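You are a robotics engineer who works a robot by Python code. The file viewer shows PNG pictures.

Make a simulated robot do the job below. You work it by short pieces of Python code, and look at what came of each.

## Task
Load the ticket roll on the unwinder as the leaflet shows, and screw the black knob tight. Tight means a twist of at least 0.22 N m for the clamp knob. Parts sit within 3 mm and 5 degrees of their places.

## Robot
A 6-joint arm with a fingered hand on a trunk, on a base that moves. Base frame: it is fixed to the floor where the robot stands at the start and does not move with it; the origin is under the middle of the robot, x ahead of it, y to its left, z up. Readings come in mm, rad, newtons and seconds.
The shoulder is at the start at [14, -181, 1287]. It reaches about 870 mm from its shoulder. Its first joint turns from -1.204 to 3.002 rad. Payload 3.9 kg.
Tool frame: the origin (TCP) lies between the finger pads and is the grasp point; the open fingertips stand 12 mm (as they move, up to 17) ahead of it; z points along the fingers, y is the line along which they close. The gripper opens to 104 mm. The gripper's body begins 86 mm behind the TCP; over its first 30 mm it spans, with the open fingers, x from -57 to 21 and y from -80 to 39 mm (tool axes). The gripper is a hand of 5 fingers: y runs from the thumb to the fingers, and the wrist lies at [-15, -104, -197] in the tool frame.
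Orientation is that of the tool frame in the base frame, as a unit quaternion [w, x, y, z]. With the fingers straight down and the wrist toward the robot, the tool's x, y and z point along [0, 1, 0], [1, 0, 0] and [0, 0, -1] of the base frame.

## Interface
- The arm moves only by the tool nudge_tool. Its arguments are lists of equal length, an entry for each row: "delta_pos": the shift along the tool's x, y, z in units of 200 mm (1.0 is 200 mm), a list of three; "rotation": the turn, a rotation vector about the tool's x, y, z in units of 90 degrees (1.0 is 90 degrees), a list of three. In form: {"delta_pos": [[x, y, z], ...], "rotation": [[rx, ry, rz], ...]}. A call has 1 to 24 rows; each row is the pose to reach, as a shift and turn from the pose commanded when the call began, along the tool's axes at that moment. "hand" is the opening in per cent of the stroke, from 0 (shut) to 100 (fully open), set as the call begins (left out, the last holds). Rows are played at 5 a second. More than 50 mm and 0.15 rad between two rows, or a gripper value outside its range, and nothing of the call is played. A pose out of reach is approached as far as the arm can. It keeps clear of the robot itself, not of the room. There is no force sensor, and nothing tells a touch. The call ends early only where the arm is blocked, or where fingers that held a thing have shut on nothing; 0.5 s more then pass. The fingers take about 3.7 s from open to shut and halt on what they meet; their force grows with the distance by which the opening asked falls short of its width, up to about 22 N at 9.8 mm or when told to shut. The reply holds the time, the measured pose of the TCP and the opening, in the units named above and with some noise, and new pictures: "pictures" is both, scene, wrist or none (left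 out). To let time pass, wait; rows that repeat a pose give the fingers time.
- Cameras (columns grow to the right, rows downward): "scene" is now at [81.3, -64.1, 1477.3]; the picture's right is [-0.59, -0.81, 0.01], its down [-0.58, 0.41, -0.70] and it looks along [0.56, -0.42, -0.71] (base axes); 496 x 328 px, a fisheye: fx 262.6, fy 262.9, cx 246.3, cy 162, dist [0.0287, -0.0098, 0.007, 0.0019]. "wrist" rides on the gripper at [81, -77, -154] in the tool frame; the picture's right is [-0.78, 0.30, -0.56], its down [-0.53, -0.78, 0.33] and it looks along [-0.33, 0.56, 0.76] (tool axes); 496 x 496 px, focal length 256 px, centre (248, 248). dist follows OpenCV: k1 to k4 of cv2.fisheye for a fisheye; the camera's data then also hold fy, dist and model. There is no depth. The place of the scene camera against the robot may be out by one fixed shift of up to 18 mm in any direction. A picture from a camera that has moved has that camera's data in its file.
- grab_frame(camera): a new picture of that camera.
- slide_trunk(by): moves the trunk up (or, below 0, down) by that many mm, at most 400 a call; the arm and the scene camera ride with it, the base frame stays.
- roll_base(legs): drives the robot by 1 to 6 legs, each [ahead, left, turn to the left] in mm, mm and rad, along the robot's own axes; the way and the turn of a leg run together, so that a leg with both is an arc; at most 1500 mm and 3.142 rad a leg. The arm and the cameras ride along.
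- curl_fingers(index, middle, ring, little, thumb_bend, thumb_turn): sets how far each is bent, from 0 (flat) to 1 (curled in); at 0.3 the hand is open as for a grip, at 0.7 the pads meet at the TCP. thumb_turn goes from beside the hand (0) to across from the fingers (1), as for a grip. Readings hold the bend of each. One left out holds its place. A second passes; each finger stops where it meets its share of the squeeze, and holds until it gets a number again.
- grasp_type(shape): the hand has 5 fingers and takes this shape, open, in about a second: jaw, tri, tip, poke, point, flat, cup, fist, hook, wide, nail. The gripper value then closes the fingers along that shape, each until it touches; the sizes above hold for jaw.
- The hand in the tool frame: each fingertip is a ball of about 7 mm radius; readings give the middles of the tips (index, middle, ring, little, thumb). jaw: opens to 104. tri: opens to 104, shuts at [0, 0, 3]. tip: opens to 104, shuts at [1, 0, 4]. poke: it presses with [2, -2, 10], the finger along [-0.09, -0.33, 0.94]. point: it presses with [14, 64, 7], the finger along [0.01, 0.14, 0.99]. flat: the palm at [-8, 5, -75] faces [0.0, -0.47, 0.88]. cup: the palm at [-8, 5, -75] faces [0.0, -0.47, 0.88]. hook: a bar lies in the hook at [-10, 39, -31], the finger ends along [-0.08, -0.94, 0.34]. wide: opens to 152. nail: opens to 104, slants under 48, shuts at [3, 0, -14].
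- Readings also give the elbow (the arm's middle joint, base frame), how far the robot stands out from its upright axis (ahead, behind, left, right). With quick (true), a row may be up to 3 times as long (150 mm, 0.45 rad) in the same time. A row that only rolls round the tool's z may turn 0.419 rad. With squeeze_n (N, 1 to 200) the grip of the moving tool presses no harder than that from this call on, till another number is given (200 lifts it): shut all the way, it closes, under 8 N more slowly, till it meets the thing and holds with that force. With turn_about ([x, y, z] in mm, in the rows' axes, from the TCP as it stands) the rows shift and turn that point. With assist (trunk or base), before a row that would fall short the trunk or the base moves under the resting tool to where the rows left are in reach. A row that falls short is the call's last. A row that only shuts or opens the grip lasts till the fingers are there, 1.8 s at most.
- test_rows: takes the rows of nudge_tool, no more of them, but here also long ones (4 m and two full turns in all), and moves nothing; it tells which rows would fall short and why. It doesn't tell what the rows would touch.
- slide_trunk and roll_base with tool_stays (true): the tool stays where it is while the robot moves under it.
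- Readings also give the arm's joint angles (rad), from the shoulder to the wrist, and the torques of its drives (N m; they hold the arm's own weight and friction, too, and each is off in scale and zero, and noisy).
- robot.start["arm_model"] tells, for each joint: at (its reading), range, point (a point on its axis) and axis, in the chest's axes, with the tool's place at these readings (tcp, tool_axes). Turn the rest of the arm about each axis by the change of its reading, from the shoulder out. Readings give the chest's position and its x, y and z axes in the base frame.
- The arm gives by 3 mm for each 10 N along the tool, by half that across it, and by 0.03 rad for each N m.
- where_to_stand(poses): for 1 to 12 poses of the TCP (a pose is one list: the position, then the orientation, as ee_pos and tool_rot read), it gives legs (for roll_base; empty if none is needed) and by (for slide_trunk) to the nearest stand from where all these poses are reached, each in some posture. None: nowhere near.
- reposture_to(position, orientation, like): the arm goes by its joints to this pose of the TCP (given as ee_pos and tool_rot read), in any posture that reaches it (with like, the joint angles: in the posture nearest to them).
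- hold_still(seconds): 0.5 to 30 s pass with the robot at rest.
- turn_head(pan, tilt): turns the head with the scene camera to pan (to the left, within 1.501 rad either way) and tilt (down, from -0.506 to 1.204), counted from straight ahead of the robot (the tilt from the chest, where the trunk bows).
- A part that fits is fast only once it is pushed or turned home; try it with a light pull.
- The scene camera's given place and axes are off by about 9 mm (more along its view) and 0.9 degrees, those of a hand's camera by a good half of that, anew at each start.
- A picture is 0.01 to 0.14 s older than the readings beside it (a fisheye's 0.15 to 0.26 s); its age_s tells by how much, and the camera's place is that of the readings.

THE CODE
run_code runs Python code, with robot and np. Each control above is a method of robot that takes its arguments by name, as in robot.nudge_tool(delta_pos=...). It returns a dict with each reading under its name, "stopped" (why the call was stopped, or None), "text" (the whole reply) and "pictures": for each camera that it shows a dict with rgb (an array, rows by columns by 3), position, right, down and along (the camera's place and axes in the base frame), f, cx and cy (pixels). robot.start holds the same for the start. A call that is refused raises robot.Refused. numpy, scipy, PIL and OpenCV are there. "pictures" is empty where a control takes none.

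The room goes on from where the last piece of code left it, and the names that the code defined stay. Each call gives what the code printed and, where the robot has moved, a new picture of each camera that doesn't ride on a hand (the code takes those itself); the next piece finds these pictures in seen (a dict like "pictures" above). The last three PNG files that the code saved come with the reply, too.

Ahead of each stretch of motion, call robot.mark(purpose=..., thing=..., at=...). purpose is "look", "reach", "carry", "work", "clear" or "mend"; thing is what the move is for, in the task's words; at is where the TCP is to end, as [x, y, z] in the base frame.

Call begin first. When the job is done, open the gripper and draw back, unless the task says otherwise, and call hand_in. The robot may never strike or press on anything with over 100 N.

Request:
begin()

```text
The code runs in /workdir/runs/start0.
time: 0.0
ee_pos: [480.5, -165.6, 1085.3]
tool_rot: [-0.001, 0.707, 0.707, 0.0]
gripper_width: 103.8
shape: jaw
bend: [0.3, 0.3, 0.3, 0.3, 0.3, 0.97]
fingertips: [[6.2, 58.6, 2.9], [-10.9, 58.2, 4.0], [-28.5, 59.4, 0.1], [-43.4, 56.8, -18.8], [0.5, -59.3, 2.1]]
joint angles: [0.6, 0.279, 0.0, 2.079, -2.834, 1.998, -2.995]
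joint torques: [14.78, 3.98, -1.02, 4.17, 0.36, -1.06, 0.1]
elbow: [211.2, -270.0, 1038.7]
trunk travel left (down, up): [-390.0, 67.0]
robot x, y, heading: [1.0, 0.1, 0.0]
stands out: [557.0, 284.0, 284.0, 336.0]
chest position: [-24.7, -3.1, 1286.3]
chest axes: [[0.9999, 0.0, -0.0142], [0.0, 1.0, 0.0024], [0.0142, -0.0024, 0.9999]]
head pan, tilt: [-0.627, 0.78]
at 0 s; pictures: scene
```

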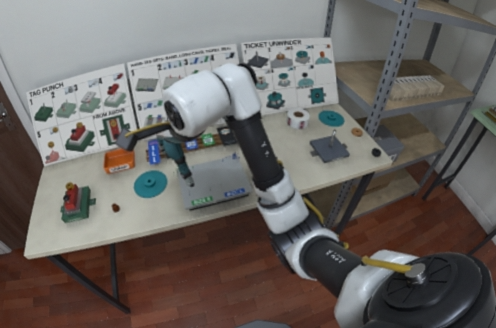

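```python
from PIL import Image
import cv2, json
print({k:v for k,v in robot.start.items() if k not in('pictures',)})
def save(p,name,scale=2,crop=None):
    im=Image.fromarray(p['rgb'] if isinstance(p,dict) else p)
    if crop: im=im.crop(crop)
    im=im.resize((int(im.width*scale),int(im.height*scale)),Image.LANCZOS); im.save(name)
r=robot.grab_frame(camera='scene'); S0=r['pictures']['scene']
print({k:v for k,v in S0.items() if k!='rgb'})
r=robot.grab_frame(camera='wrist'); W0=r['pictures']['wrist']
print({k:v for k,v in W0.items() if k!='rgb'})
save(S0,'s.png',5,(220,20,420,190)); save(W0,'w.png',2)
```

```text
{'stopped': None, 'text': 'time: 0.0\nee_pos: [480.5, -165.6, 1085.3]\ntool_rot: [-0.001, 0.707, 0.707, 0.0]\ngripper_width: 103.8\nshape: jaw\nbend: [0.3, 0.3, 0.3, 0.3, 0.3, 0.97]\nfingertips: [[6.2, 58.6, 2.9], [-10.9, 58.2, 4.0], [-28.5, 59.4, 0.1], [-43.4, 56.8, -18.8], [0.5, -59.3, 2.1]]\njoint angles: [0.6, 0.279, 0.0, 2.079, -2.834, 1.998, -2.995]\njoint torques: [14.78, 3.98, -1.02, 4.17, 0.36, -1.06, 0.1]\nelbow: [211.2, -270.0, 1038.7]\ntrunk travel left (down, up): [-390.0, 67.0]\nrobot x, y, heading: [1.0, 0.1, 0.0]\nstands out: [557.0, 284.0, 284.0, 336.0]\nchest position: [-24.7, -3.1, 1286.3]\nchest axes: [[0.9999, 0.0, -0.0142], [0.0, 1.0, 0.0024], [0.0142, -0.0024, 0.9999]]\nhead pan, tilt: [-0.627, 0.78]', 'time': 0.0, 'ee_pos': [480.5, -165.6, 1085.3], 'tool_rot': [-0.001, 0.707, 0.707, 0.0], 'gripper_width': 103.8, 'shape': 'jaw', 'bend': [0.3, 0.3, 0.3, 0.3, 0.3, 0.97], 'fingertips': [[6.2, 58.6, 2.9], [-10.9, 58.2, 4.0], [-28.5, 59.4, 0.1], [-43.4, 56.8, -18.8], [0.5, -59.3, 2.1]], 'joint angles': [0.6, 0.279, 0.0, 2.079, -2.834, 1.998, -2.995], 'joint torques': [14.78, 3.98, -1.02, 4.17, 0.36, -1.06, 0.1], 'elbow': [211.2, -270.0, 1038.7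], 'trunk travel left (down, up)': [-390.0, 67.0], 'robot x, y, heading': [1.0, 0.1, 0.0], 'stands out': [557.0, 284.0, 284.0, 336.0], 'chest position': [-24.7, -3.1, 1286.3], 'chest axes': [[0.9999, 0.0, -0.0142], [0.0, 1.0, 0.0024], [0.0142, -0.0024, 0.9999]], 'head pan, tilt': [-0.627, 0.78], 'arm_model': {'at': [0.5997, 0.27995, 0.0, 2.07799, -2.83511, 1.9984, -2.99481], 'range': [[-1.15192, 2.96706], [-0.40143, 2.56563], [0.0, 0.0], [0.03491, 2.51327], [-2.86234, 2.86234], [-2.00713, 2.00713], [-3.00197, 3.00197]], 'point': [[38.6, -108.6, 1.3], [38.6, -178.3, 1.5], [92.5, -205.9, -77.2], [243.0, -270.3, -243.8], [313.5, -264.3, -171.0], [400.6, -175.2, 4.3], [434.3, -175.4, -39.1]], 'axis': [[0.0, -1.0, 0.0024], [-0.8249, -0.0013, -0.5653], [0.0, 0.0, 0.0], [-0.1563, -0.9605, 0.2302], [0.4571, 0.1363, 0.8789], [-0.1151, 0.9889, -0.0935], [0.6129, -0.0033, -0.7902]], 'slides': [False, False, False, False, False, False, False], 'tcp': [507.8, -161.0, -191.5], 'tool_axes': [[0.0004, 1.0, -0.0039], [0.9999, -0.0003, 0.0139], [0.0139, -0.0039, -0.9999]]}}
{'position': array([  81.3,  -64.1, 1477.3]), 'right': array([-0.5869, -0.8097,  0.0064]), 'down': array([-0.58  ,  0.4148, -0.7011]), 'along': array([ 0.565 , -0.4152, -0.713 ]), 'f': 262.6, 'cx': 246.3, 'cy': 162.0, 'fy': 262.9, 'dist': array([ 0.0287, -0.0098,  0.007 ,  0.0019]), 'model': 'fisheye', 'age_s': 0.261}
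{'position': array([ 404.3,  -85. , 1238.5]), 'right': array([ 0.2984, -0.7755,  0.5563]), 'down': array([-0.7761, -0.5364, -0.3316]), 'along': array([ 0.5556, -0.3329, -0.7619]), 'f': 256.2, 'cx': 248.0, 'cy': 248.0, 'age_s': 0.127}
at 0 s; pictures: s.png, w.png
```

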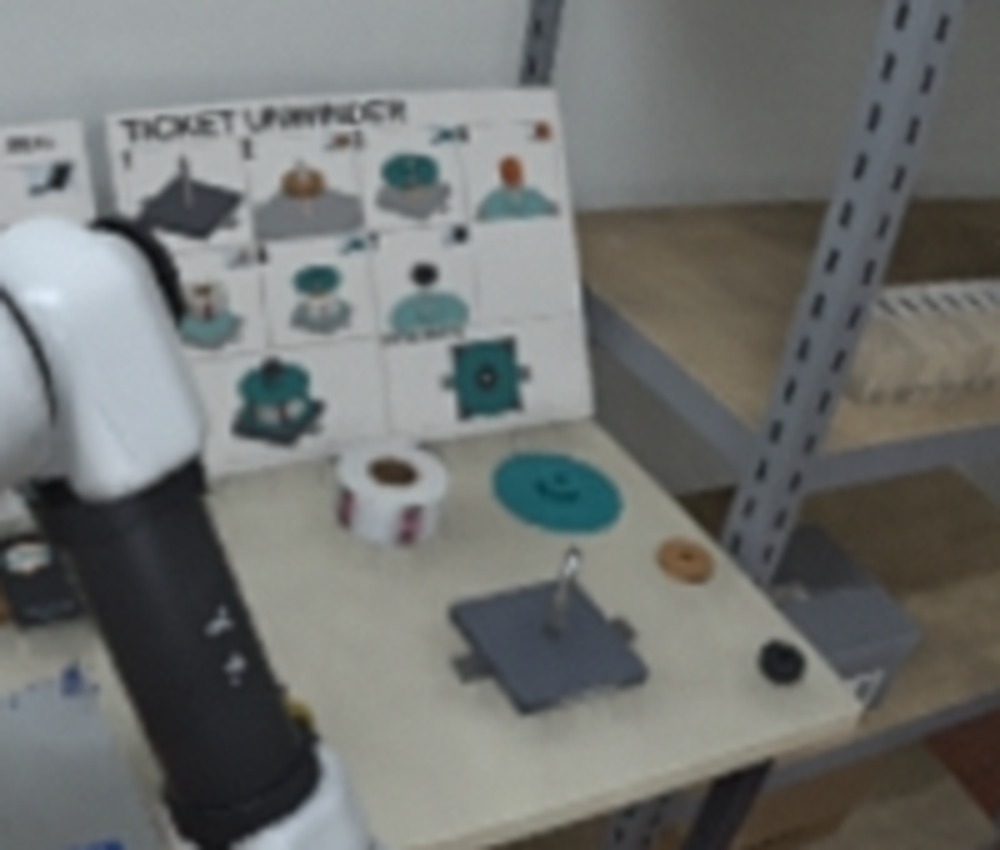

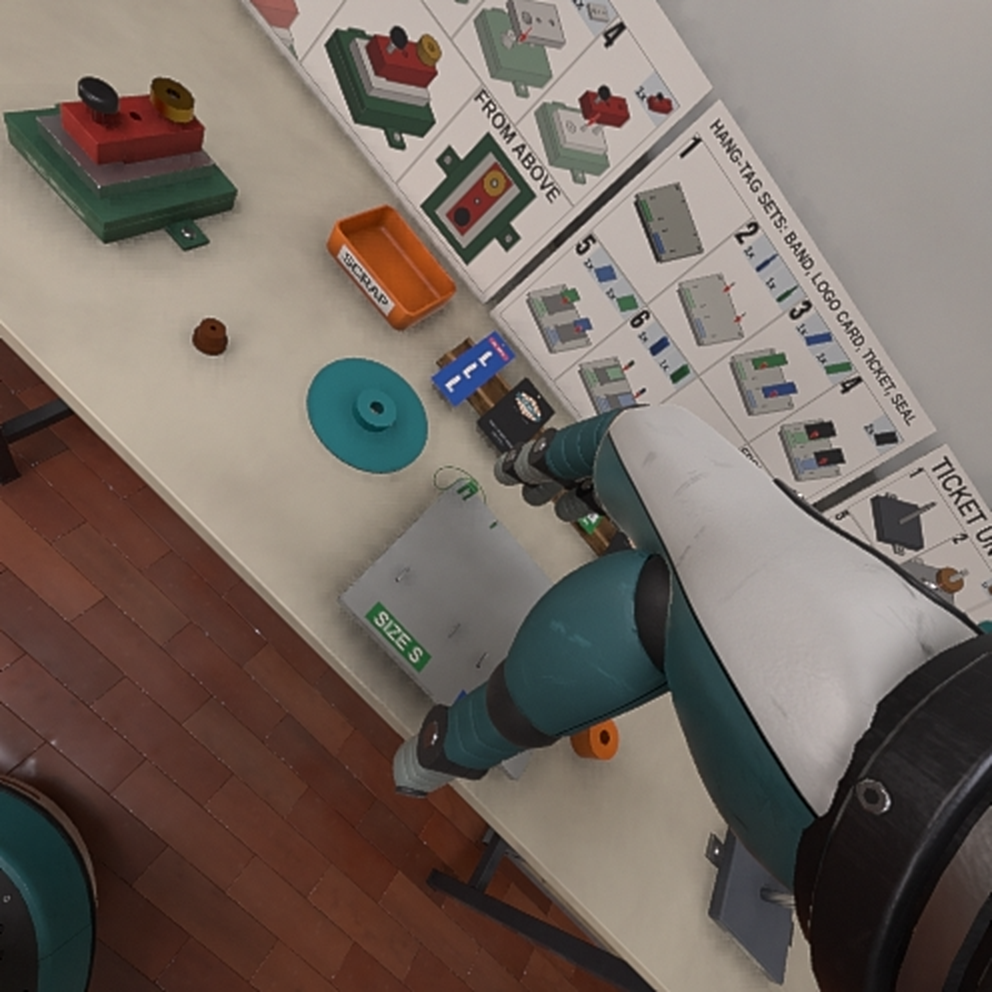

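```python
from scipy.spatial.transform import Rotation as Rot, Slerp
from scipy.optimize import least_squares
np.set_printoptions(precision=3,suppress=True,linewidth=150)
def camR(p): return np.array([p['right'],p['down'],p['along']],float).T
def ray(p,uv):
    uv=np.atleast_2d(np.array(uv,float))
    if p.get('model')=='fisheye':
        K=np.array([[p['f'],0,p['cx']],[0,p['fy'],p['cy']],[0,0,1.]])
        n=cv2.fisheye.undistortPoints(uv.reshape(-1,1,2),K,np.array(p['dist'],float)).reshape(-1,2)
    else: n=(uv-[p['cx'],p['cy']])/p['f']
    d=np.c_[n,np.ones(len(n))]@camR(p).T
    return d/np.linalg.norm(d,axis=1,keepdims=True)
def proj(p,X):
    X=np.atleast_2d(np.array(X,float)); c=(X-p['position'])@camR(p)
    n=c[:,:2]/c[:,2:]
    if p.get('model')=='fisheye':
        r=np.linalg.norm(n,axis=1); th=np.arctan(r); k=p['dist']
        td=th*(1+k[0]*th**2+k[1]*th**4+k[2]*th**6+k[3]*th**8)
        n=n*(td/np.maximum(r,1e-9))[:,None]
        return n*[p['f'],p['fy']]+[p['cx'],p['cy']]
    return n*p['f']+[p['cx'],p['cy']]
def onz(p,uv,z):
    d=ray(p,uv); t=(z-p['position'][2])/d[:,2]
    return (p['position']+d*t[:,None]).squeeze()
def tri(obs):
    A=np.zeros((3,3));b=np.zeros(3)
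    for p,uv in obs:
        d=ray(p,uv)[0]; M=np.eye(3)-np.outer(d,d); A+=M; b+=M@p['position']
    X=np.linalg.solve(A,b)
    return X,[np.round(proj(p,X)[0]-uv,1) for p,uv in obs]
def avg(cam,n=8):
    ps=[robot.grab_frame(camera=cam)['pictures'][cam] for i in range(n)]
    p=dict(ps[-1]); p['rgb']=np.mean([q['rgb'].astype(float) for q in ps],0).round().astype(np.uint8)
    for k in('position','right','down','along'): p[k]=np.mean([q[k] for q in ps],0)
    return p
S0=avg('scene'); W0=avg('wrist')
save(S0,'s.png',4,(0,20,250,270)); save(S0,'s2.png',4,(200,20,450,270))
print(robot.grab_frame(camera='scene').keys())
```

```text
dict_keys(['stopped', 'text', 'taken', 'pictures'])
at 0 s; pictures: s.png, s2.png
```

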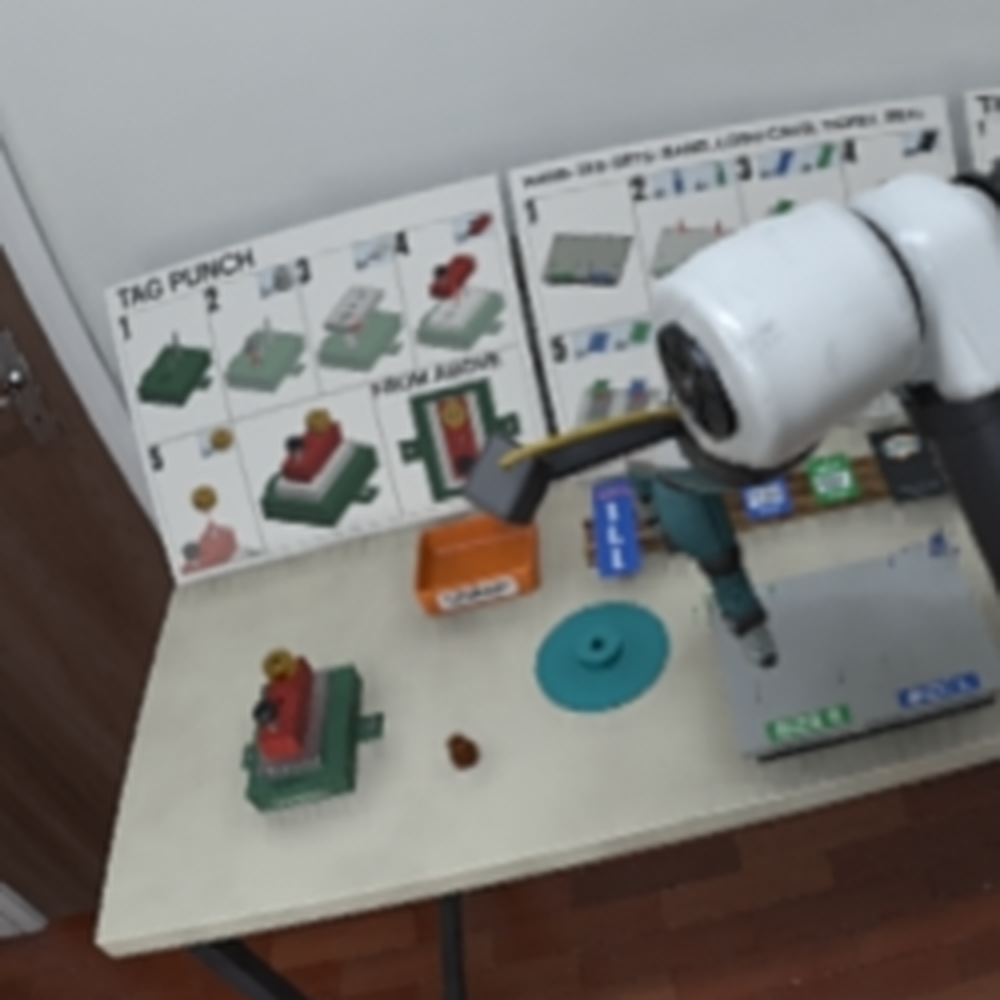

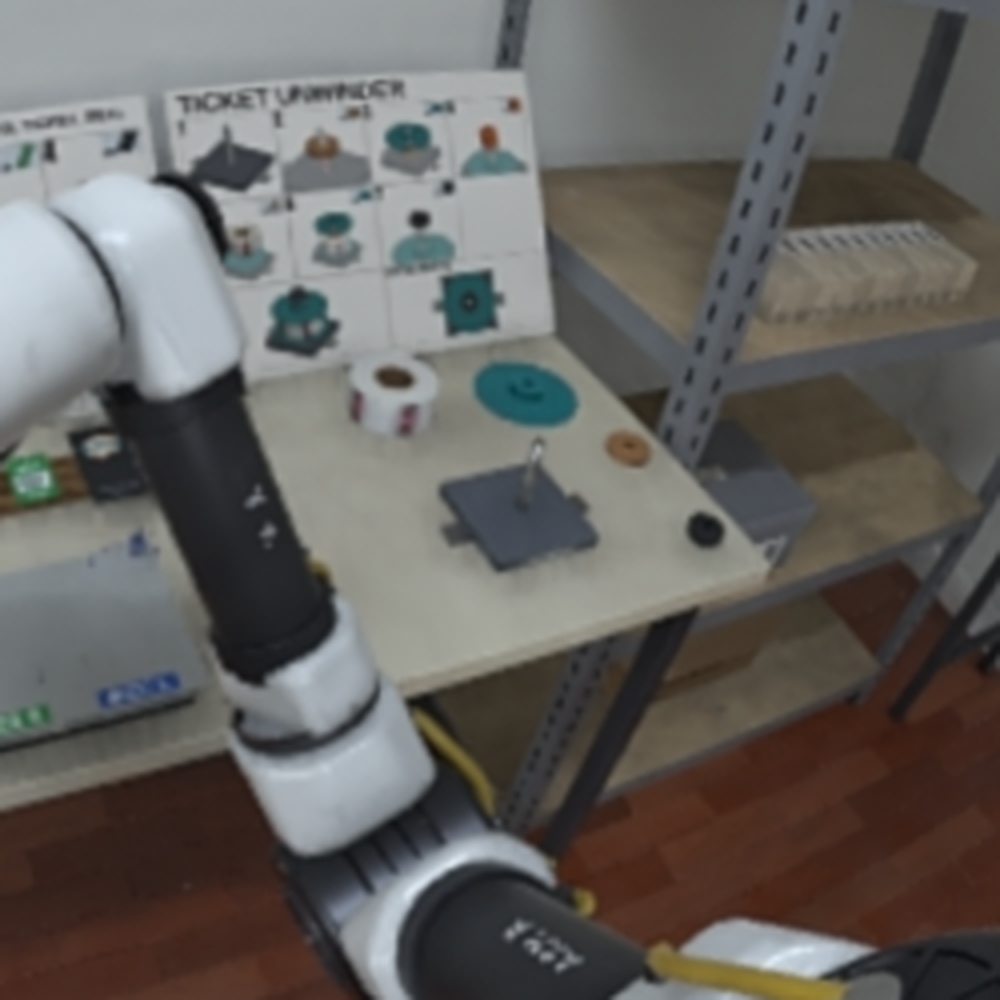

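```python
def s1(x,y): return np.array([x/4-.5+0,y/4-.5+20])
def s2(x,y): return np.array([x/4-.5+200,y/4-.5+20])
def w2(x,y): return np.array([x/2-.5,y/2-.5])
for n,a,b in [('disc hole',s1(598,645),w2(376,407)),('disc c',s1(602,656),w2(367,415)),('brown',s1(462,748),w2(210,333)),('sizeS',s1(808,722),w2(398,637)),('blk',s1(265,711),w2(97,94)),('gold',s1(279,662),w2(172,96)),('lug',s1(372,725),w2(189,235)),('lugU',s2(455,534),w2(714,850)),('Ucorner',s2(500,568),w2(783,981))]:
    print(n,tri([(S0,a),(W0,b)]))
```

```text
disc hole (array([ 688.707, -115.836,  855.488]), [array([-1.5,  0.6]), array([2.4, 2. ])])
disc c (array([ 674.721, -113.581,  856.796]), [array([-1.8,  0.6]), array([2.7, 2.4])])
brown (array([641.781,  14.426, 872.534]), [array([-1.4, -0.4]), array([1.2, 3.1])])
sizeS (array([ 518.682, -220.604,  859.547]), [array([-1.2,  1.4]), array([3.4, 0.7])])
blk (array([704.388, 138.64 , 935.523]), [array([-0.3, -0.4]), array([-0.2,  1.4])])
gold (array([746.389, 118.57 , 936.492]), [array([-0.2, -0.3]), array([-0.2,  0.9])])
lug (array([710.33 ,  75.771, 868.097]), [array([-0.7, -0.5]), array([0.2, 1.9])])
lugU (array([ 491.093, -672.409,  816.082]), [array([-0.2,  1.9]), array([ 3.1, -0.8])])
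Ucorner (array([ 393.958, -595.552,  921.506]), [array([ 0.1, -3.4]), array([-6.3,  2.4])])
at 0 s; pictures: none, as the robot has not moved
```

```python
ZT=850
for n,a,z in [('spindle base',s2(524,505),ZT+15),('roll',s2(394,378),ZT+50),('disc2',s2(526,394),ZT),('washer',s2(628,448),ZT+5),('knob',s2(706,530),ZT+10),('table FR',s2(770,570),ZT),('table BR',s2(556,336),ZT),('front mid',s2(405,690),ZT),('table FL',s1(97,942),ZT),('table BL',s1(177,585),ZT),('front',s1(990,745),ZT),('discL',s1(602,656),ZT),('brown',s1(462,748),ZT+10),('post',s2(680,460),ZT),('leaf BL',s2(245,383),ZT)]:
    print(n,onz(S0,a,z))
print('orange',onz(W0,w2(603,738),ZT+40))
print('edge',onz(W0,[w2(0,322),w2(400,700),w2(670,990)],ZT))
```

```text
spindle base [ 455.908 -716.888  865.   ]
roll [ 633.071 -715.789  900.   ]
disc2 [ 581.043 -873.927  850.   ]
washer [ 455.286 -889.429  855.   ]
knob [ 330.79  -848.655  860.   ]
table FR [ 262.501 -871.022  850.   ]
table BR [ 637.15  -998.453  850.   ]
front mid [ 377.011 -489.546  850.   ]
table FL [652.465 365.385 850.   ]
table BL [1035.617  246.178  850.   ]
front [ 433.279 -326.725  850.   ]
discL [ 680.304 -120.172  850.   ]
brown [649.276  12.424 860.   ]
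post [ 413.227 -930.416  850.   ]
leaf BL [ 762.026 -635.95   850.   ]
orange [ 513.828 -408.683  890.   ]
edge [[ 577.989  111.988  850.   ]
 [ 478.858 -240.077  850.   ]
 [ 364.991 -568.196  850.   ]]
at 0 s; pictures: none, as the robot has not moved
```

```python
AM=robot.start['arm_model']
AT=np.array(AM['at']);RNG=np.array(AM['range']);PT=np.array(AM['point']);AX=np.array(AM['axis'])
IDX=[0,1,3,4,5,6]
TCP0=np.array(AM['tcp']);TR0=Rot.from_matrix(np.array(AM['tool_axes']).T).as_matrix()
def rotm(a,t):
    a=a/np.linalg.norm(a);K=np.array([[0,-a[2],a[1]],[a[2],0,-a[0]],[-a[1],a[0],0]])
    return np.eye(3)+np.sin(t)*K+(1-np.cos(t))*K@K
def fk(q,full=False):
    R=np.eye(3);t=np.zeros(3);ps=[];axs=[]
    for i in IDX:
        ps.append(R@PT[i]+t);axs.append(R@AX[i])
        Ri=rotm(AX[i],q[i]-AT[i]); t=t+R@(PT[i]-Ri@PT[i]); R=R@Ri
    if full: return R@TCP0+t,R@TR0,np.array(ps),np.array(axs)
    return R@TCP0+t,R@TR0
def ik(p,R,q0,it=60,lim=True):
    q=np.array(q0,float)
    for k in range(it):
        pp,RR,ps,axs=fk(q,True)
        e=np.r_[(p-pp)/300,cv2.Rodrigues(R@RR.T)[0].ravel()]
        if np.linalg.norm(e)<1e-4: break
        J=np.r_[np.cross(axs,pp-ps).T/300,axs.T]
        dq=np.linalg.solve(J.T@J+1e-4*np.eye(6),J.T@e)
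        m=np.abs(dq).max()
        if m>0.4:dq*=0.4/m
        q[IDX]+=dq
        if lim:q=np.clip(q,RNG[:,0],RNG[:,1])
    return q,np.linalg.norm(e)
rng=np.random.default_rng(0)
def allik(p,R,n=25):
    sols=[]
    for k in range(n):
        q,e=ik(p,R,rng.uniform(RNG[:,0],RNG[:,1]))
        if e<1e-3 and not any(np.abs(q-s).max()<0.05 for s in sols): sols.append(q)
    return sols
RD=np.array([[0,1,0],[1,0,0],[0,0,-1.]]).T
def Rz(a): return rotm(np.array([0,0,1.]),a)
def Rx(a): return rotm(np.array([1.,0,0]),a)
def Ry(a): return rotm(np.array([0,1.,0]),a)
D=np.pi/180
import time
t0=time.time()
for p in ([520,-180,-400],[520,-180,-300],[520,-180,-200],[450,-300,-350],[520,-50,-350]):
  for yaw in (-90,-60,-30,0,30,60,90,120,150):
    s=allik(np.array(p,float),Rz(yaw*D)@RD,12)
    print(p,yaw,[np.round(q[IDX],2) for q in s])
print(time.time()-t0)
print(fk(np.zeros(7),True))
```

```text
[520, -180, -400] -90 [array([ 0.47, -0.34,  1.26, -0.96, -1.77,  1.55]), array([ 0.44, -0.16,  1.62,  2.27,  1.95, -1.88])]
[520, -180, -400] -60 [array([ 0.31, -0.36,  1.51, -0.91, -1.49,  1.02])]
[520, -180, -400] -30 [array([ 0.22, -0.31,  1.72, -0.61, -1.35,  0.46])]
[520, -180, -400] 0 [array([ 0.2 , -0.16,  1.84, -0.15, -1.4 , -0.04])]
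[520, -180, -400] 30 [array([ 0.26,  0.37,  1.63, -2.46,  1.31,  2.65]), array([ 0.25,  0.03,  1.84,  0.33, -1.51, -0.44])]
[520, -180, -400] 60 [array([ 0.37,  0.15,  1.7 ,  0.7 , -1.68, -0.86]), array([ 0.39,  0.37,  1.38, -2.22,  1.48,  2.06])]
[520, -180, -400] 90 [array([ 0.56,  0.32,  1.1 , -2.22,  1.75,  1.53])]
[520, -180, -400] 120 [array([ 0.75,  0.25,  0.84, -2.43,  1.99,  1.  ])]
[520, -180, -400] 150 []
[520, -180, -300] -90 [array([ 0.58, -0.38,  1.41, -1.05, -1.95,  1.35])]
[520, -180, -300] -60 []
[520, -180, -300] -30 [array([ 0.38, -0.36,  1.86, -0.66, -1.61,  0.31])]
[520, -180, -300] 0 [array([ 0.37, -0.19,  1.99, -0.18, -1.7 , -0.08])]
[520, -180, -300] 30 [array([ 0.41,  0.43,  1.77, -2.41,  1.56,  2.8 ]), array([ 0.4 ,  0.03,  2.  ,  0.35, -1.8 , -0.34])]
[520, -180, -300] 60 [array([ 0.49,  0.18,  1.86,  0.78, -1.9 , -0.67]), array([ 0.51,  0.42,  1.53, -2.17,  1.68,  2.24])]
[520, -180, -300] 90 [array([ 0.67,  0.35,  1.26, -2.15,  1.93,  1.72])]
[520, -180, -300] 120 []
[520, -180, -300] 150 []
[520, -180, -200] -90 []
[520, -180, -200] -60 []
[520, -180, -200] -30 [array([ 0.61, -0.37,  1.91, -0.71, -1.86,  0.21])]
[520, -180, -200] 0 [array([ 0.6 ,  0.34,  2.  , -2.77,  1.94, -2.99]), array([ 0.6 , -0.2 ,  2.04, -0.22, -1.98, -0.1 ])]
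[520, -180, -200] 30 [array([ 0.63,  0.45,  1.82, -2.36,  1.8 ,  2.9 ])]
[520, -180, -200] 60 []
[520, -180, -200] 90 []
[520, -180, -200] 120 []
[520, -180, -200] 150 []
[450, -300, -350] -90 [array([ 0.32, -0.1 ,  1.73, -0.8 , -1.94,  1.26])]
[450, -300, -350] -60 []
[450, -300, -350] -30 [array([ 0.09,  0.12,  2.11, -0.2 , -1.64,  0.48]), array([-0.99,  2.4 ,  2.22,  0.29, -0.87,  2.62])]
[450, -300, -350] 0 [array([-0.95,  2.13,  2.1 , -0.04, -0.55,  2.17]), array([-0.  ,  0.44,  2.18,  0.35, -1.5 ,  0.25]), array([ 0.01,  0.93,  1.96, -2.38,  1.2 , -2.81])]
[450, -300, -350] 30 [array([ 0.03,  0.93,  1.75, -1.94,  1.11,  2.73]), array([-0.92,  2.4 ,  1.76, -1.99, -0.19, -2.33])]
[450, -300, -350] 60 [array([ 0.15,  0.75,  1.94,  1.26, -1.5 , -0.69]), array([ 0.2 ,  0.81,  1.52, -1.77,  1.42,  2.07]), array([-1.  ,  2.53,  1.61, -2.48, -0.56, -2.16]), array([-0.98,  2.18,  1.83,  0.41,  0.35,  0.87])]
[450, -300, -350] 90 [array([ 0.36,  0.61,  1.73,  1.34, -1.9 , -1.19]), array([ 0.41,  0.67,  1.3 , -1.86,  1.83,  1.55]), array([-1.1 ,  2.35,  1.56,  0.24,  0.79,  0.71])]
[450, -300, -350] 120 []
[450, -300, -350] 150 []
[520, -50, -350] -90 []
[520, -50, -350] -60 []
[520, -50, -350] -30 []
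[520, -50, -350] 0 []
[520, -50, -350] 30 [array([ 0.33, -0.02,  1.8 , -2.85,  1.55,  2.7 ])]
[520, -50, -350] 60 [array([ 0.43, -0.28,  1.75,  0.28, -1.81, -0.85])]
[520, -50, -350] 90 [array([ 0.58, -0.19,  1.55,  0.54, -2.01, -1.21]), array([ 0.6 ,  0.05,  1.29, -2.42,  1.83,  1.75])]
[520, -50, -350] 120 []
[520, -50, -350] 150 []
4.526697397232056
(array([   4.275, -226.968, -852.814]), array([[-0.   ,  0.799, -0.601],
       [ 1.   , -0.001, -0.002],
       [-0.002, -0.601, -0.799]]), array([[  38.6  , -108.6  ,    1.3  ],
       [  38.618, -178.3  ,    1.494],
       [  68.801, -179.061, -329.419],
       [  39.053, -179.271, -426.482],
       [  39.317, -241.464, -632.364],
       [  39.36 , -241.577, -687.312]]), array([[ 0.   , -1.   ,  0.002],
       [-1.   ,  0.   , -0.001],
       [-0.   , -1.   ,  0.002],
       [ 0.001, -0.002, -1.   ],
       [-0.   , -1.   ,  0.002],
       [ 0.001, -0.002, -1.   ]]))
at 0 s; pictures: none, as the robot has not moved
```

```python
QM=np.array([0.2,0.1,0,1.85,0.1,-1.4,0.0])
def yawrange(p,Rb=RD,m=0.05):
    ok=[]
    for sgn in(1,-1):
        q=QM.copy()
        for y in range(0,181,10):
            q2,e=ik(np.array(p,float),Rz(sgn*y*D)@Rb,q)
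            if e<1e-3 and np.min(np.minimum(q2-RNG[:,0],RNG[:,1]-q2)[IDX])>m: ok.append(sgn*y)
            q=q2
    ok=sorted(set(ok))
    return (ok[0],ok[-1],len(ok)) if ok else None
P={'spindle':(651,-547),'roll':(819,-492),'disc2':(817,-659),'washer':(702,-711),'knob':(571,-710),'orange':(613,-235)}
for bu,bv in[(170,-287),(130,-230),(150,-200),(100,-250)]:
    print(bu,bv)
    for n,(u,v) in P.items():
        print('  ',n,(u-bu,v-bv),[yawrange([u-bu+25,v-bv+3,z]) for z in(-420,-330,-270)])
```

```text
170 -287
   spindle (481, -260) [(-110, 90, 21), (-90, 80, 18), (-80, 70, 16)]
   roll (649, -205) [(-70, 50, 13), (-80, 70, 16), (-90, 70, 17)]
   disc2 (647, -372) [(-70, 20, 10), (-80, 40, 13), (-90, 40, 14)]
   washer (532, -424) [(-130, 70, 21), (-120, 80, 21), (-100, 70, 18)]
   knob (401, -423) [(-110, 100, 22), (-70, 90, 10), (-90, -40, 6)]
   orange (443, 52) [None, None, (70, 70, 1)]
130 -230
   spindle (521, -317) [(-150, 110, 27), (-100, 80, 19), (-80, 70, 16)]
   roll (689, -262) [(-40, 20, 7), (-60, 40, 11), (-70, 40, 12)]
   disc2 (687, -429) [None, (-50, 0, 6), (-60, 10, 8)]
   washer (572, -481) [(-100, 30, 14), (-110, 40, 16), (-120, 50, 18)]
   knob (441, -480) [(-130, 90, 23), (-90, 80, 18), (-100, 30, 9)]
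   orange (483, -5) [(70, 110, 5), None, None]
150 -200
   spindle (501, -347) [(-120, 110, 24), (-90, 80, 18), (-80, 70, 16)]
   roll (669, -292) [(-60, 30, 10), (-80, 40, 13), (-80, 50, 14)]
   disc2 (667, -459) [None, (-60, 0, 7), (-70, 10, 9)]
   washer (552, -511) [(-100, 30, 14), (-120, 40, 17), (-120, 50, 18)]
   knob (421, -510) [(-130, 90, 23), (-110, 80, 16), (-70, 70, 7)]
   orange (463, -35) [(60, 100, 5), None, None]
100 -250
   spindle (551, -297) [(-130, 90, 23), (-100, 80, 19), (-90, 70, 17)]
   roll (719, -242) [None, (-40, 20, 7), (-50, 30, 9)]
   disc2 (717, -409) [None, None, (-30, -20, 2)]
   washer (602, -461) [(-80, 20, 11), (-100, 40, 15), (-100, 40, 15)]
   knob (471, -460) [(-160, 80, 25), (-100, 80, 19), (-80, 70, 16)]
   orange (513, 15) [(80, 130, 6), (90, 90, 1), None]
at 0 s; pictures: none, as the robot has not moved
```

```python
HD=-0.305
EU=np.array([np.cos(HD),np.sin(HD),0]);EV=np.array([-np.sin(HD),np.cos(HD),0]);EZ=np.array([0,0,1.])
def W(u,v,z): return u*EU+v*EV+z*EZ
def T(X): return np.array(X)@np.array([EU,EV,EZ]).T
ST=dict(robot.start); LOG=[]
def upd(r,show=True):
    global ST
    ST=r; LOG.append({k:v for k,v in r.items() if k not in('pictures','text')})
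    if show: print('t',r['time'],'stopped',r['stopped'],'ee',r['ee_pos'],'uvz',T(r['ee_pos']).round(1),'w',r['gripper_width'],'q',r['joint angles'],'base',r['robot x, y, heading'],'chest',r['chest position'])
    return r
def leg_to(u,v,h=HD):
    x,y,th=ST['robot x, y, heading']; d=Rz(-th)@(W(u,v,0)-[x,y,0]); t=h-th
    if abs(t)<0.02: return [float(d[0]),float(d[1]),0.0]
    V=np.array([[np.sin(t)/t,-(1-np.cos(t))/t],[(1-np.cos(t))/t,np.sin(t)/t]])
    a=np.linalg.solve(V,d[:2]); return [float(a[0]),float(a[1]),float(t)]
leg=leg_to(160,-270);print(leg)
robot.mark(purpose='reach',thing='washer for the unwinder',at=W(640,-435,1085).tolist())
r=upd(robot.roll_base(legs=[leg]));print(r['text'])
S1=avg('scene');W1=avg('wrist')
save(S1,'s.png',2.5);save(W1,'w.png',2)
```

```text
[116.60575349295056, -292.5554087638111, -0.305]
t 2.8 stopped None ee [476.6, -612.9, 1085.3] uvz [ 638.7 -441.5 1085.3] w 103.8 q [0.6, 0.279, 0.0, 2.077, -2.836, 1.998, -2.995] base [69.8, -307.2, -0.305] chest [44.2, -304.2, 1286.3]
time: 2.8
ee_pos: [476.6, -612.9, 1085.3]
tool_rot: [-0.002, 0.808, 0.59, -0.001]
gripper_width: 103.8
shape: jaw
bend: [0.3, 0.3, 0.3, 0.3, 0.3, 0.97]
fingertips: [[6.2, 58.6, 2.9], [-10.9, 58.2, 4.0], [-28.5, 59.4, 0.1], [-43.4, 56.8, -18.8], [0.5, -59.3, 2.1]]
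joint angles: [0.6, 0.279, 0.0, 2.077, -2.836, 1.998, -2.995]
joint torques: [14.98, 3.61, -1.06, 4.29, 0.25, -0.88, 0.04]
elbow: [190.2, -632.1, 1038.8]
trunk travel left (down, up): [-390.0, 67.0]
robot x, y, heading: [69.8, -307.2, -0.305]
stands out: [557.0, 318.0, 284.0, 336.0]
chest position: [44.2, -304.2, 1286.3]
chest axes: [[0.9529, -0.3029, -0.0143], [0.3029, 0.953, 0.0025], [0.0128, -0.0067, 0.9999]]
head pan, tilt: [-0.627, 0.78]
at 3 s; pictures: scene, s.png, w.png
```

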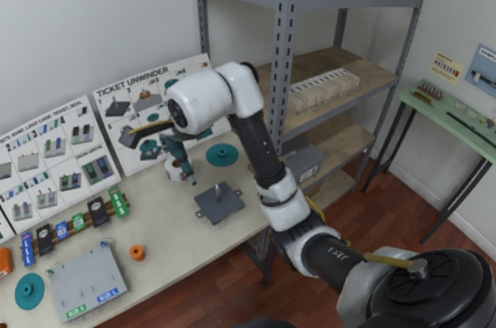

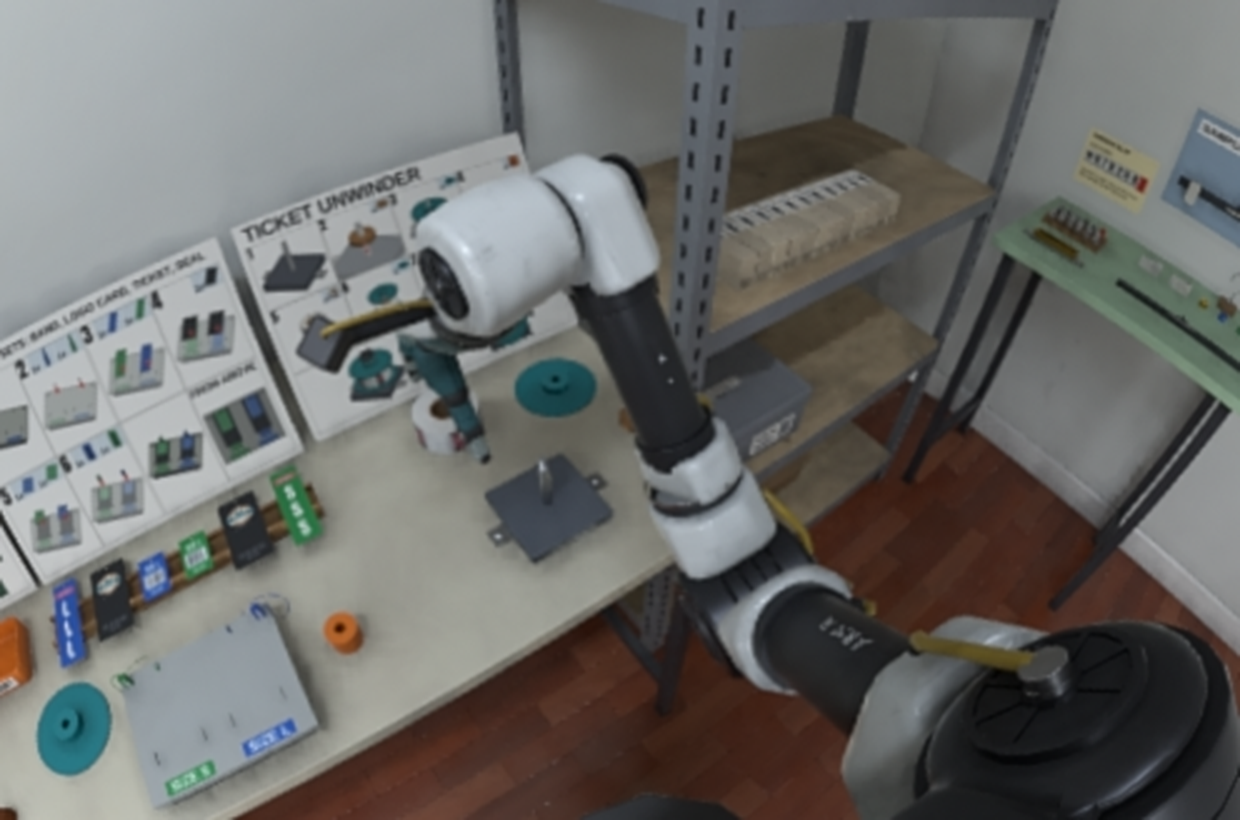

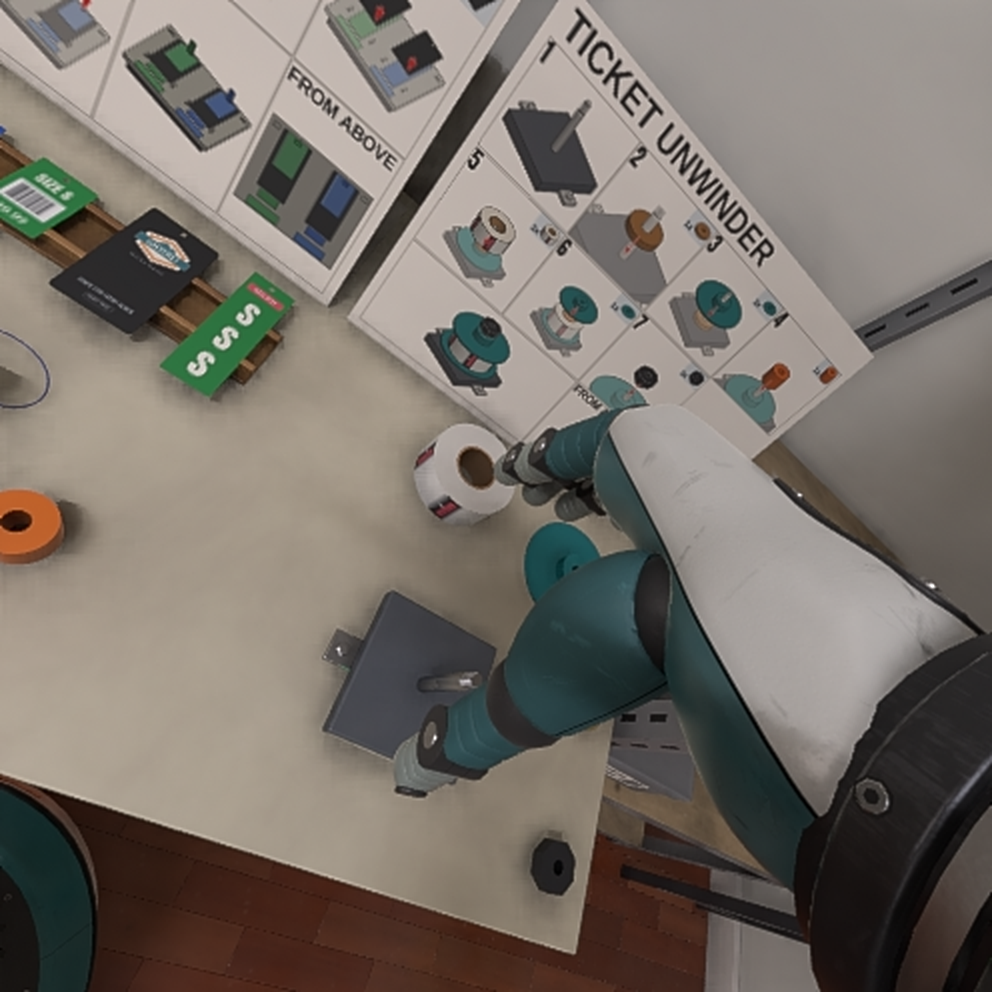

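```python
def virt(p,target,fov_mm,size=900,up=EZ,name=None):
    z=np.array(target,float)-p['position'];dist=np.linalg.norm(z);z/=dist
    x=np.cross(z,up);x/=np.linalg.norm(x);y=np.cross(z,x)
    f=size*dist/fov_mm
    g=(np.arange(size)-size/2)/f;xx,yy=np.meshgrid(g,g)
    X=p['position']+100*(z+xx[...,None]*x+yy[...,None]*y)
    uv=proj(p,X.reshape(-1,3)).reshape(size,size,2).astype(np.float32)
    im=cv2.remap(p['rgb'],uv[...,0],uv[...,1],cv2.INTER_LANCZOS4)
    v=dict(rgb=im,position=p['position'],right=x,down=y,along=z,f=f,cx=size/2,cy=size/2)
    if name: Image.fromarray(im).save(name)
    return v
W1=avg('wrist',16)
c=W1['position']+ray(W1,w2(620,270))[0]*480
virt(W1,c,420,1300,name='a.png')
def s25(x,y): return np.array([x/2.5-.5,y/2.5-.5])
for n,o in [('sp top',[(S0,s2(538,442)),(S1,s25(543,462)),(W1,w2(476,680))]),('sp base',[(S0,s2(524,505)),(S1,s25(546,498)),(W1,w2(425,684))]),('roll',[(S0,s2(394,378)),(W1,w2(476,467))]),('disc2hole',[(S0,s2(528,383)),(S1,s25(555,379)),(W1,w2(576,568))]),('orange',[(W0,w2(603,738)),(S1,s25(339,628)),(W1,w2(15,520))]),('knob',[(S0,s2(707,526)),(W1,w2(558,868))]),('tableFR',[(S0,s2(770,568)),(W1,w2(577,952))]),('lug',[(S0,s2(455,534)),(S1,s25(498,537)),(W1,w2(340,650))]),('discL',[(S0,s1(598,645)),(W0,w2(376,407)),(S1,s25(65,724))]),('leafTR',[(S0,s2(523,72)),(S1,s25(516,133)),(W1,w2(874,353))]),('leafBL',[(S1,s25(318,441)),(W1,w2(349,318))]),('shelfcorner',[(S0,s2(735,365)),(S1,s25(708,335))])]:
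    X,e=tri(o);print(n,T(X).round(1),e)
```

```text
sp top [ 649.1 -536.6  935.2] [array([-1.4,  1.3]), array([-2. ,  0.2]), array([7. , 4.6])]
sp base [ 647.3 -534.6  868.9] [array([-2.2,  0.4]), array([-1.5,  1.2]), array([7.2, 5.2])]
roll [ 804.3 -477.2  915.8] [array([-1.3, -0.7]), array([0.8, 3.3])]
disc2hole [ 827.7 -659.6  850.7] [array([-1.7,  1.1]), array([-1.4,  0.8]), array([6.2, 2.9])]
orange [ 630.6 -258.9  863.4] [array([ 1.3, -0.3]), array([-2.4,  1.5]), array([6.2, 3.9])]
knob [ 569.8 -697.6  862.8] [array([-2.3,  1.2]), array([5.7, 3.9])]
tableFR [ 521.6 -757.6  834.8] [array([-2. ,  1.3]), array([5.3, 3.5])]
lug [ 643.7 -464.9  856.6] [array([-1.6,  0.3]), array([-2.1,  0.4]), array([5.6, 5.7])]
discL [688.3  95.6 858.6] [array([-1.5,  0.7]), array([2.1, 2.4]), array([-0.2, -0.4])]
leafTR [1104.8 -782.8 1096.6] [array([-1.7,  0.4]), array([ 0.3, -0.3]), array([2.9, 1.9])]
leafBL [ 853.3 -333.7  915.1] [array([-1.8, -0.5]), array([1.2, 3.9])]
shelfcorner [ 694.9 -820.2  945.3] [array([-0., -0.]), array([0.1, 0. ])]
at 3 s; pictures: a.png
```

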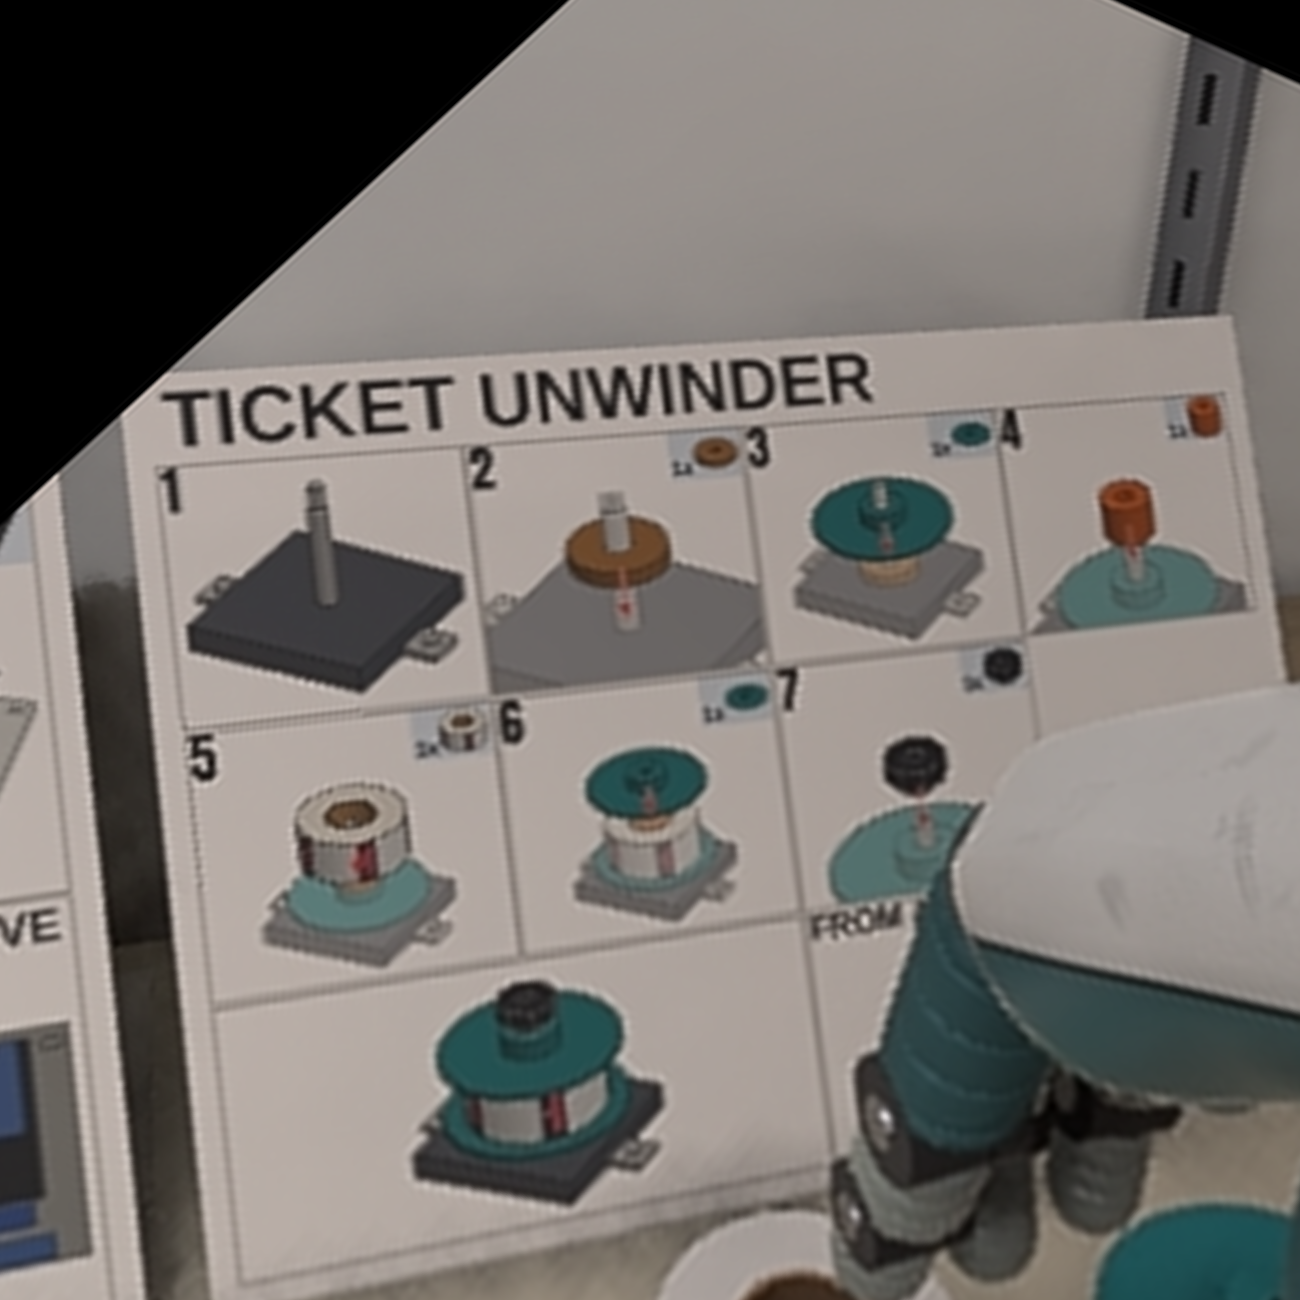

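```python
for i in range(4):
    g=robot.grab_frame(camera='wrist');p=g['pictures']['wrist'];print(p['position'],p['right'].tolist(),p['f'])
print(g['text'],g['taken'])
def q2R(q): return Rot.from_quat([q[1],q[2],q[3],q[0]]).as_matrix()
def R2q(R):
    q=Rot.from_matrix(R).as_quat();return [float(q[3]),float(q[0]),float(q[1]),float(q[2])]
def pose(r=None):
    r=r or ST; return np.array(r['ee_pos']),q2R(r['tool_rot'])
def chest(r=None):
    r=r or ST; return np.array(r['chest position']),np.array(r['chest axes']).T
def RY(yaw): return Rz(HD+yaw*D)@RD
def ikw(p,R,q0=None):
    c,C=chest(); return ik(C.T@(p-c),C.T@R,QM if q0 is None else q0)
def armpts(q):
    c,C=chest(); p,R,ps,ax=fk(q,True); return T(np.vstack([ps,p])@C.T+c)
for rr,Wp in((robot.start,W0),(ST,W1)):
    p,R=pose(rr);print(R.T@(Wp['position']-p),'\n',R.T@camR(Wp))
for uvz,yaw in[((660,-600,1040),-30),((660,-620,1040),-40),((660,-620,1040),-20),((660,-620,1040),0),((700,-705,950),-30),((700,-705,860),-30),((700,-705,860),0),((700,-705,860),-60)]:
    q,e=ikw(W(*uvz),RY(yaw));print(uvz,yaw,q,round(e,4));print(armpts(q).round(0)[2:].tolist())
save(W1,'w.png',6,(150,270,330,490))
```

```text
[ 428.1 -511.7 1238.1] [0.0478, -0.8306, 0.5549] 256.2
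[ 428.1 -511.7 1238.1] [0.0478, -0.8306, 0.5549] 256.2
[ 428.1 -511.7 1238.1] [0.0478, -0.8306, 0.5549] 256.2
[ 428.1 -511.7 1238.1] [0.0478, -0.8306, 0.5549] 256.2
taken 
[  80.817  -76.417 -152.978] 
 [[-0.775 -0.537 -0.334]
 [ 0.298 -0.776  0.557]
 [-0.558  0.332  0.761]]
[  81.742  -77.682 -152.398] 
 [[-0.776 -0.536 -0.332]
 [ 0.296 -0.775  0.558]
 [-0.557  0.335  0.76 ]]
(660, -600, 1040) -30 [ 0.506  0.183  0.     1.935 -0.127 -1.85   0.41 ] 0.0
[[352.0, -516.0, 1014.0], [438.0, -515.0, 1068.0], [562.0, -561.0, 1237.0], [591.0, -577.0, 1193.0], [660.0, -600.0, 1040.0]]
(660, -620, 1040) -40 [ 0.525  0.193  0.     1.88  -0.212 -1.861  0.529] 0.0
[[357.0, -519.0, 1018.0], [445.0, -519.0, 1069.0], [570.0, -564.0, 1237.0], [596.0, -586.0, 1193.0], [660.0, -620.0, 1040.0]]
(660, -620, 1040) -20 [ 0.469  0.346  0.     1.966  0.14  -1.805  0.368] 0.0
[[335.0, -568.0, 1020.0], [422.0, -565.0, 1073.0], [557.0, -598.0, 1237.0], [588.0, -610.0, 1193.0], [660.0, -620.0, 1040.0]]
(660, -620, 1040) 0 [ 0.43   0.526  0.     1.987  0.518 -1.704  0.204] 0.0
[[314.0, -622.0, 1037.0], [402.0, -616.0, 1087.0], [556.0, -635.0, 1237.0], [589.0, -635.0, 1193.0], [660.0, -620.0, 1040.0]]
(700, -705, 950) -30 [ 0.445  0.433  0.     1.577  0.126 -1.437  0.475] 0.0
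[[324.0, -595.0, 1026.0], [423.0, -607.0, 1043.0], [602.0, -666.0, 1147.0], [631.0, -682.0, 1103.0], [700.0, -705.0, 950.0]]
(700, -705, 860) -30 [ 0.375  0.372  0.     1.392  0.065 -1.185  0.484] 0.0
[[308.0, -576.0, 1009.0], [408.0, -593.0, 1000.0], [602.0, -666.0, 1057.0], [631.0, -682.0, 1013.0], [700.0, -705.0, 860.0]]
(700, -705, 860) 0 [ 0.373  0.509  0.     1.389  0.546 -1.128 -0.101] 0.0
[[301.0, -617.0, 1027.0], [400.0, -640.0, 1020.0], [596.0, -720.0, 1057.0], [629.0, -720.0, 1013.0], [700.0, -705.0, 860.0]]
(700, -705, 860) -60 [ 0.475  0.249  0.     1.239 -0.308 -1.339  0.989] 0.0
[[341.0, -537.0, 1013.0], [440.0, -552.0, 998.0], [635.0, -622.0, 1057.0], [651.0, -651.0, 1013.0], [700.0, -705.0, 860.0]]
at 3 s; pictures: w.png
```

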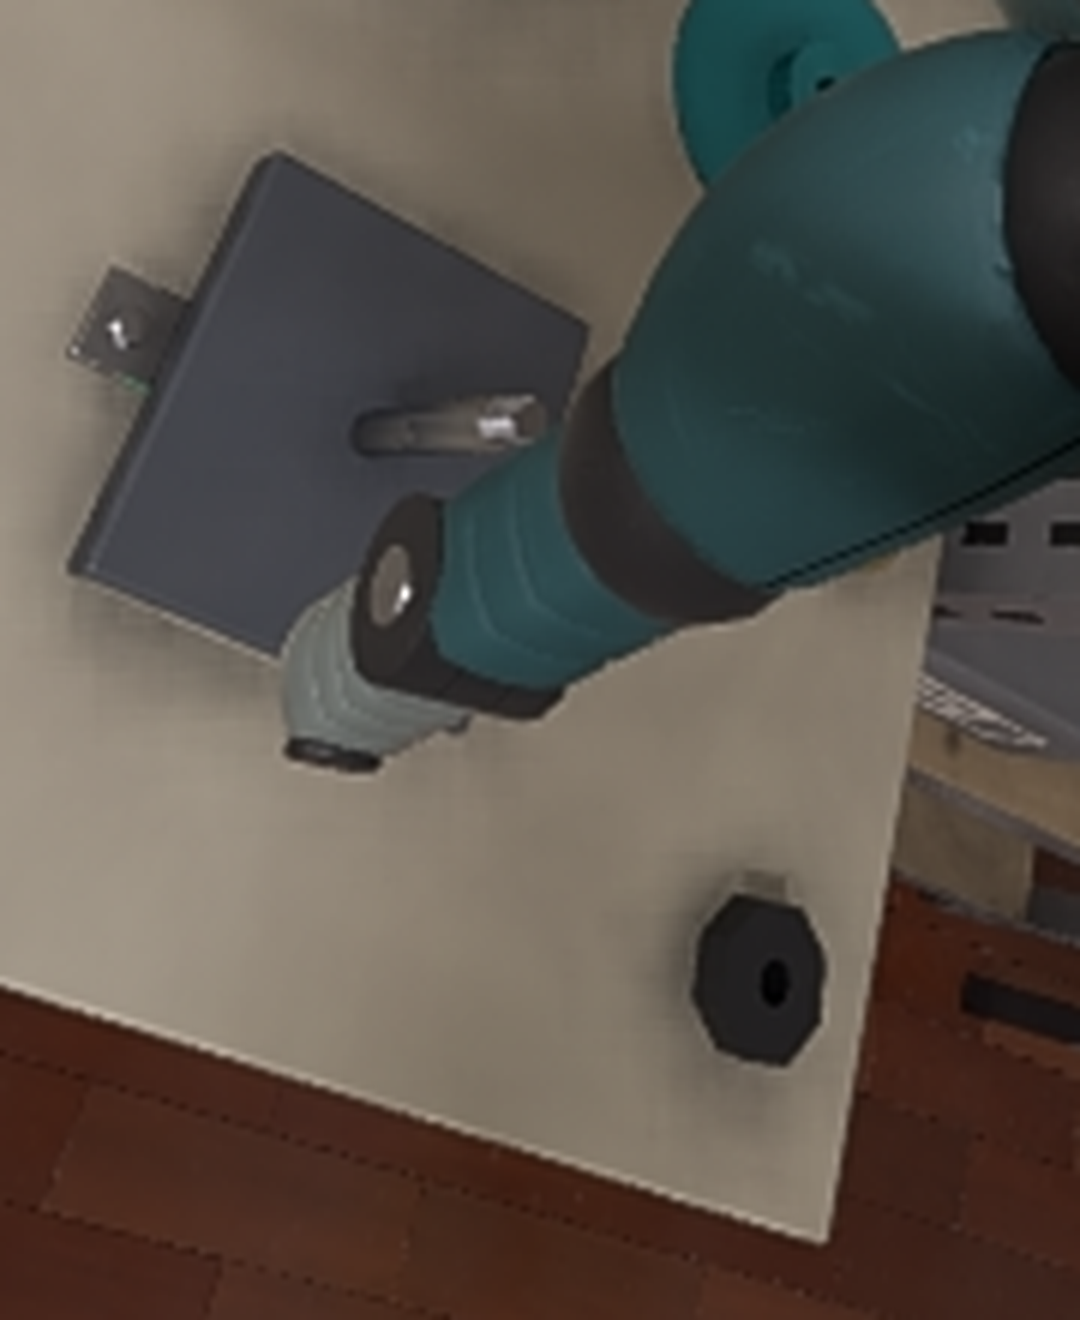

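```python
q0=np.array(ST['joint angles'])
tp=W(665,-590,1045);q1,e=ikw(tp,RY(-30));print(q1,e)
for s in np.linspace(0,1,11):
    q=q0+(q1-q0)*s;c,C=chest();p,R=fk(q);print(round(s,1),armpts(q).round(0)[[2,4,6]].tolist(),T(c+C@(p+R@np.array([81,-77,-154]))).round(0))
```

```text
[ 0.533  0.14   0.     1.918 -0.171 -1.856  0.389] 4.7277142308229684e-08
0.0 [[372.0, -547.0, 1038.0], [534.0, -453.0, 1284.0], [638.0, -439.0, 1087.0]] [ 562. -357. 1241.]
0.1 [[371.0, -542.0, 1036.0], [524.0, -455.0, 1288.0], [673.0, -359.0, 1151.0]] [ 556. -351. 1301.]
0.2 [[370.0, -538.0, 1034.0], [516.0, -461.0, 1292.0], [670.0, -303.0, 1252.0]] [ 537. -382. 1363.]
0.3 [[369.0, -534.0, 1031.0], [511.0, -470.0, 1294.0], [643.0, -304.0, 1366.0]] [ 524. -449. 1400.]
0.4 [[368.0, -529.0, 1029.0], [509.0, -483.0, 1295.0], [615.0, -371.0, 1457.0]] [ 530. -528. 1392.]
0.5 [[367.0, -525.0, 1027.0], [511.0, -497.0, 1294.0], [610.0, -483.0, 1494.0]] [ 556. -584. 1342.]
0.6 [[366.0, -520.0, 1025.0], [516.0, -512.0, 1290.0], [632.0, -597.0, 1461.0]] [ 586. -594. 1276.]
0.7 [[364.0, -516.0, 1023.0], [525.0, -526.0, 1283.0], [669.0, -674.0, 1369.0]] [ 608. -565. 1225.]
0.8 [[363.0, -511.0, 1021.0], [537.0, -538.0, 1272.0], [697.0, -692.0, 1246.0]] [ 619. -524. 1202.]
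0.9 [[362.0, -506.0, 1019.0], [552.0, -546.0, 1258.0], [698.0, -656.0, 1130.0]] [ 627. -494. 1200.]
1.0 [[360.0, -502.0, 1017.0], [567.0, -551.0, 1242.0], [665.0, -590.0, 1045.0]] [ 639. -481. 1199.]
at 3 s; pictures: none, as the robot has not moved
```

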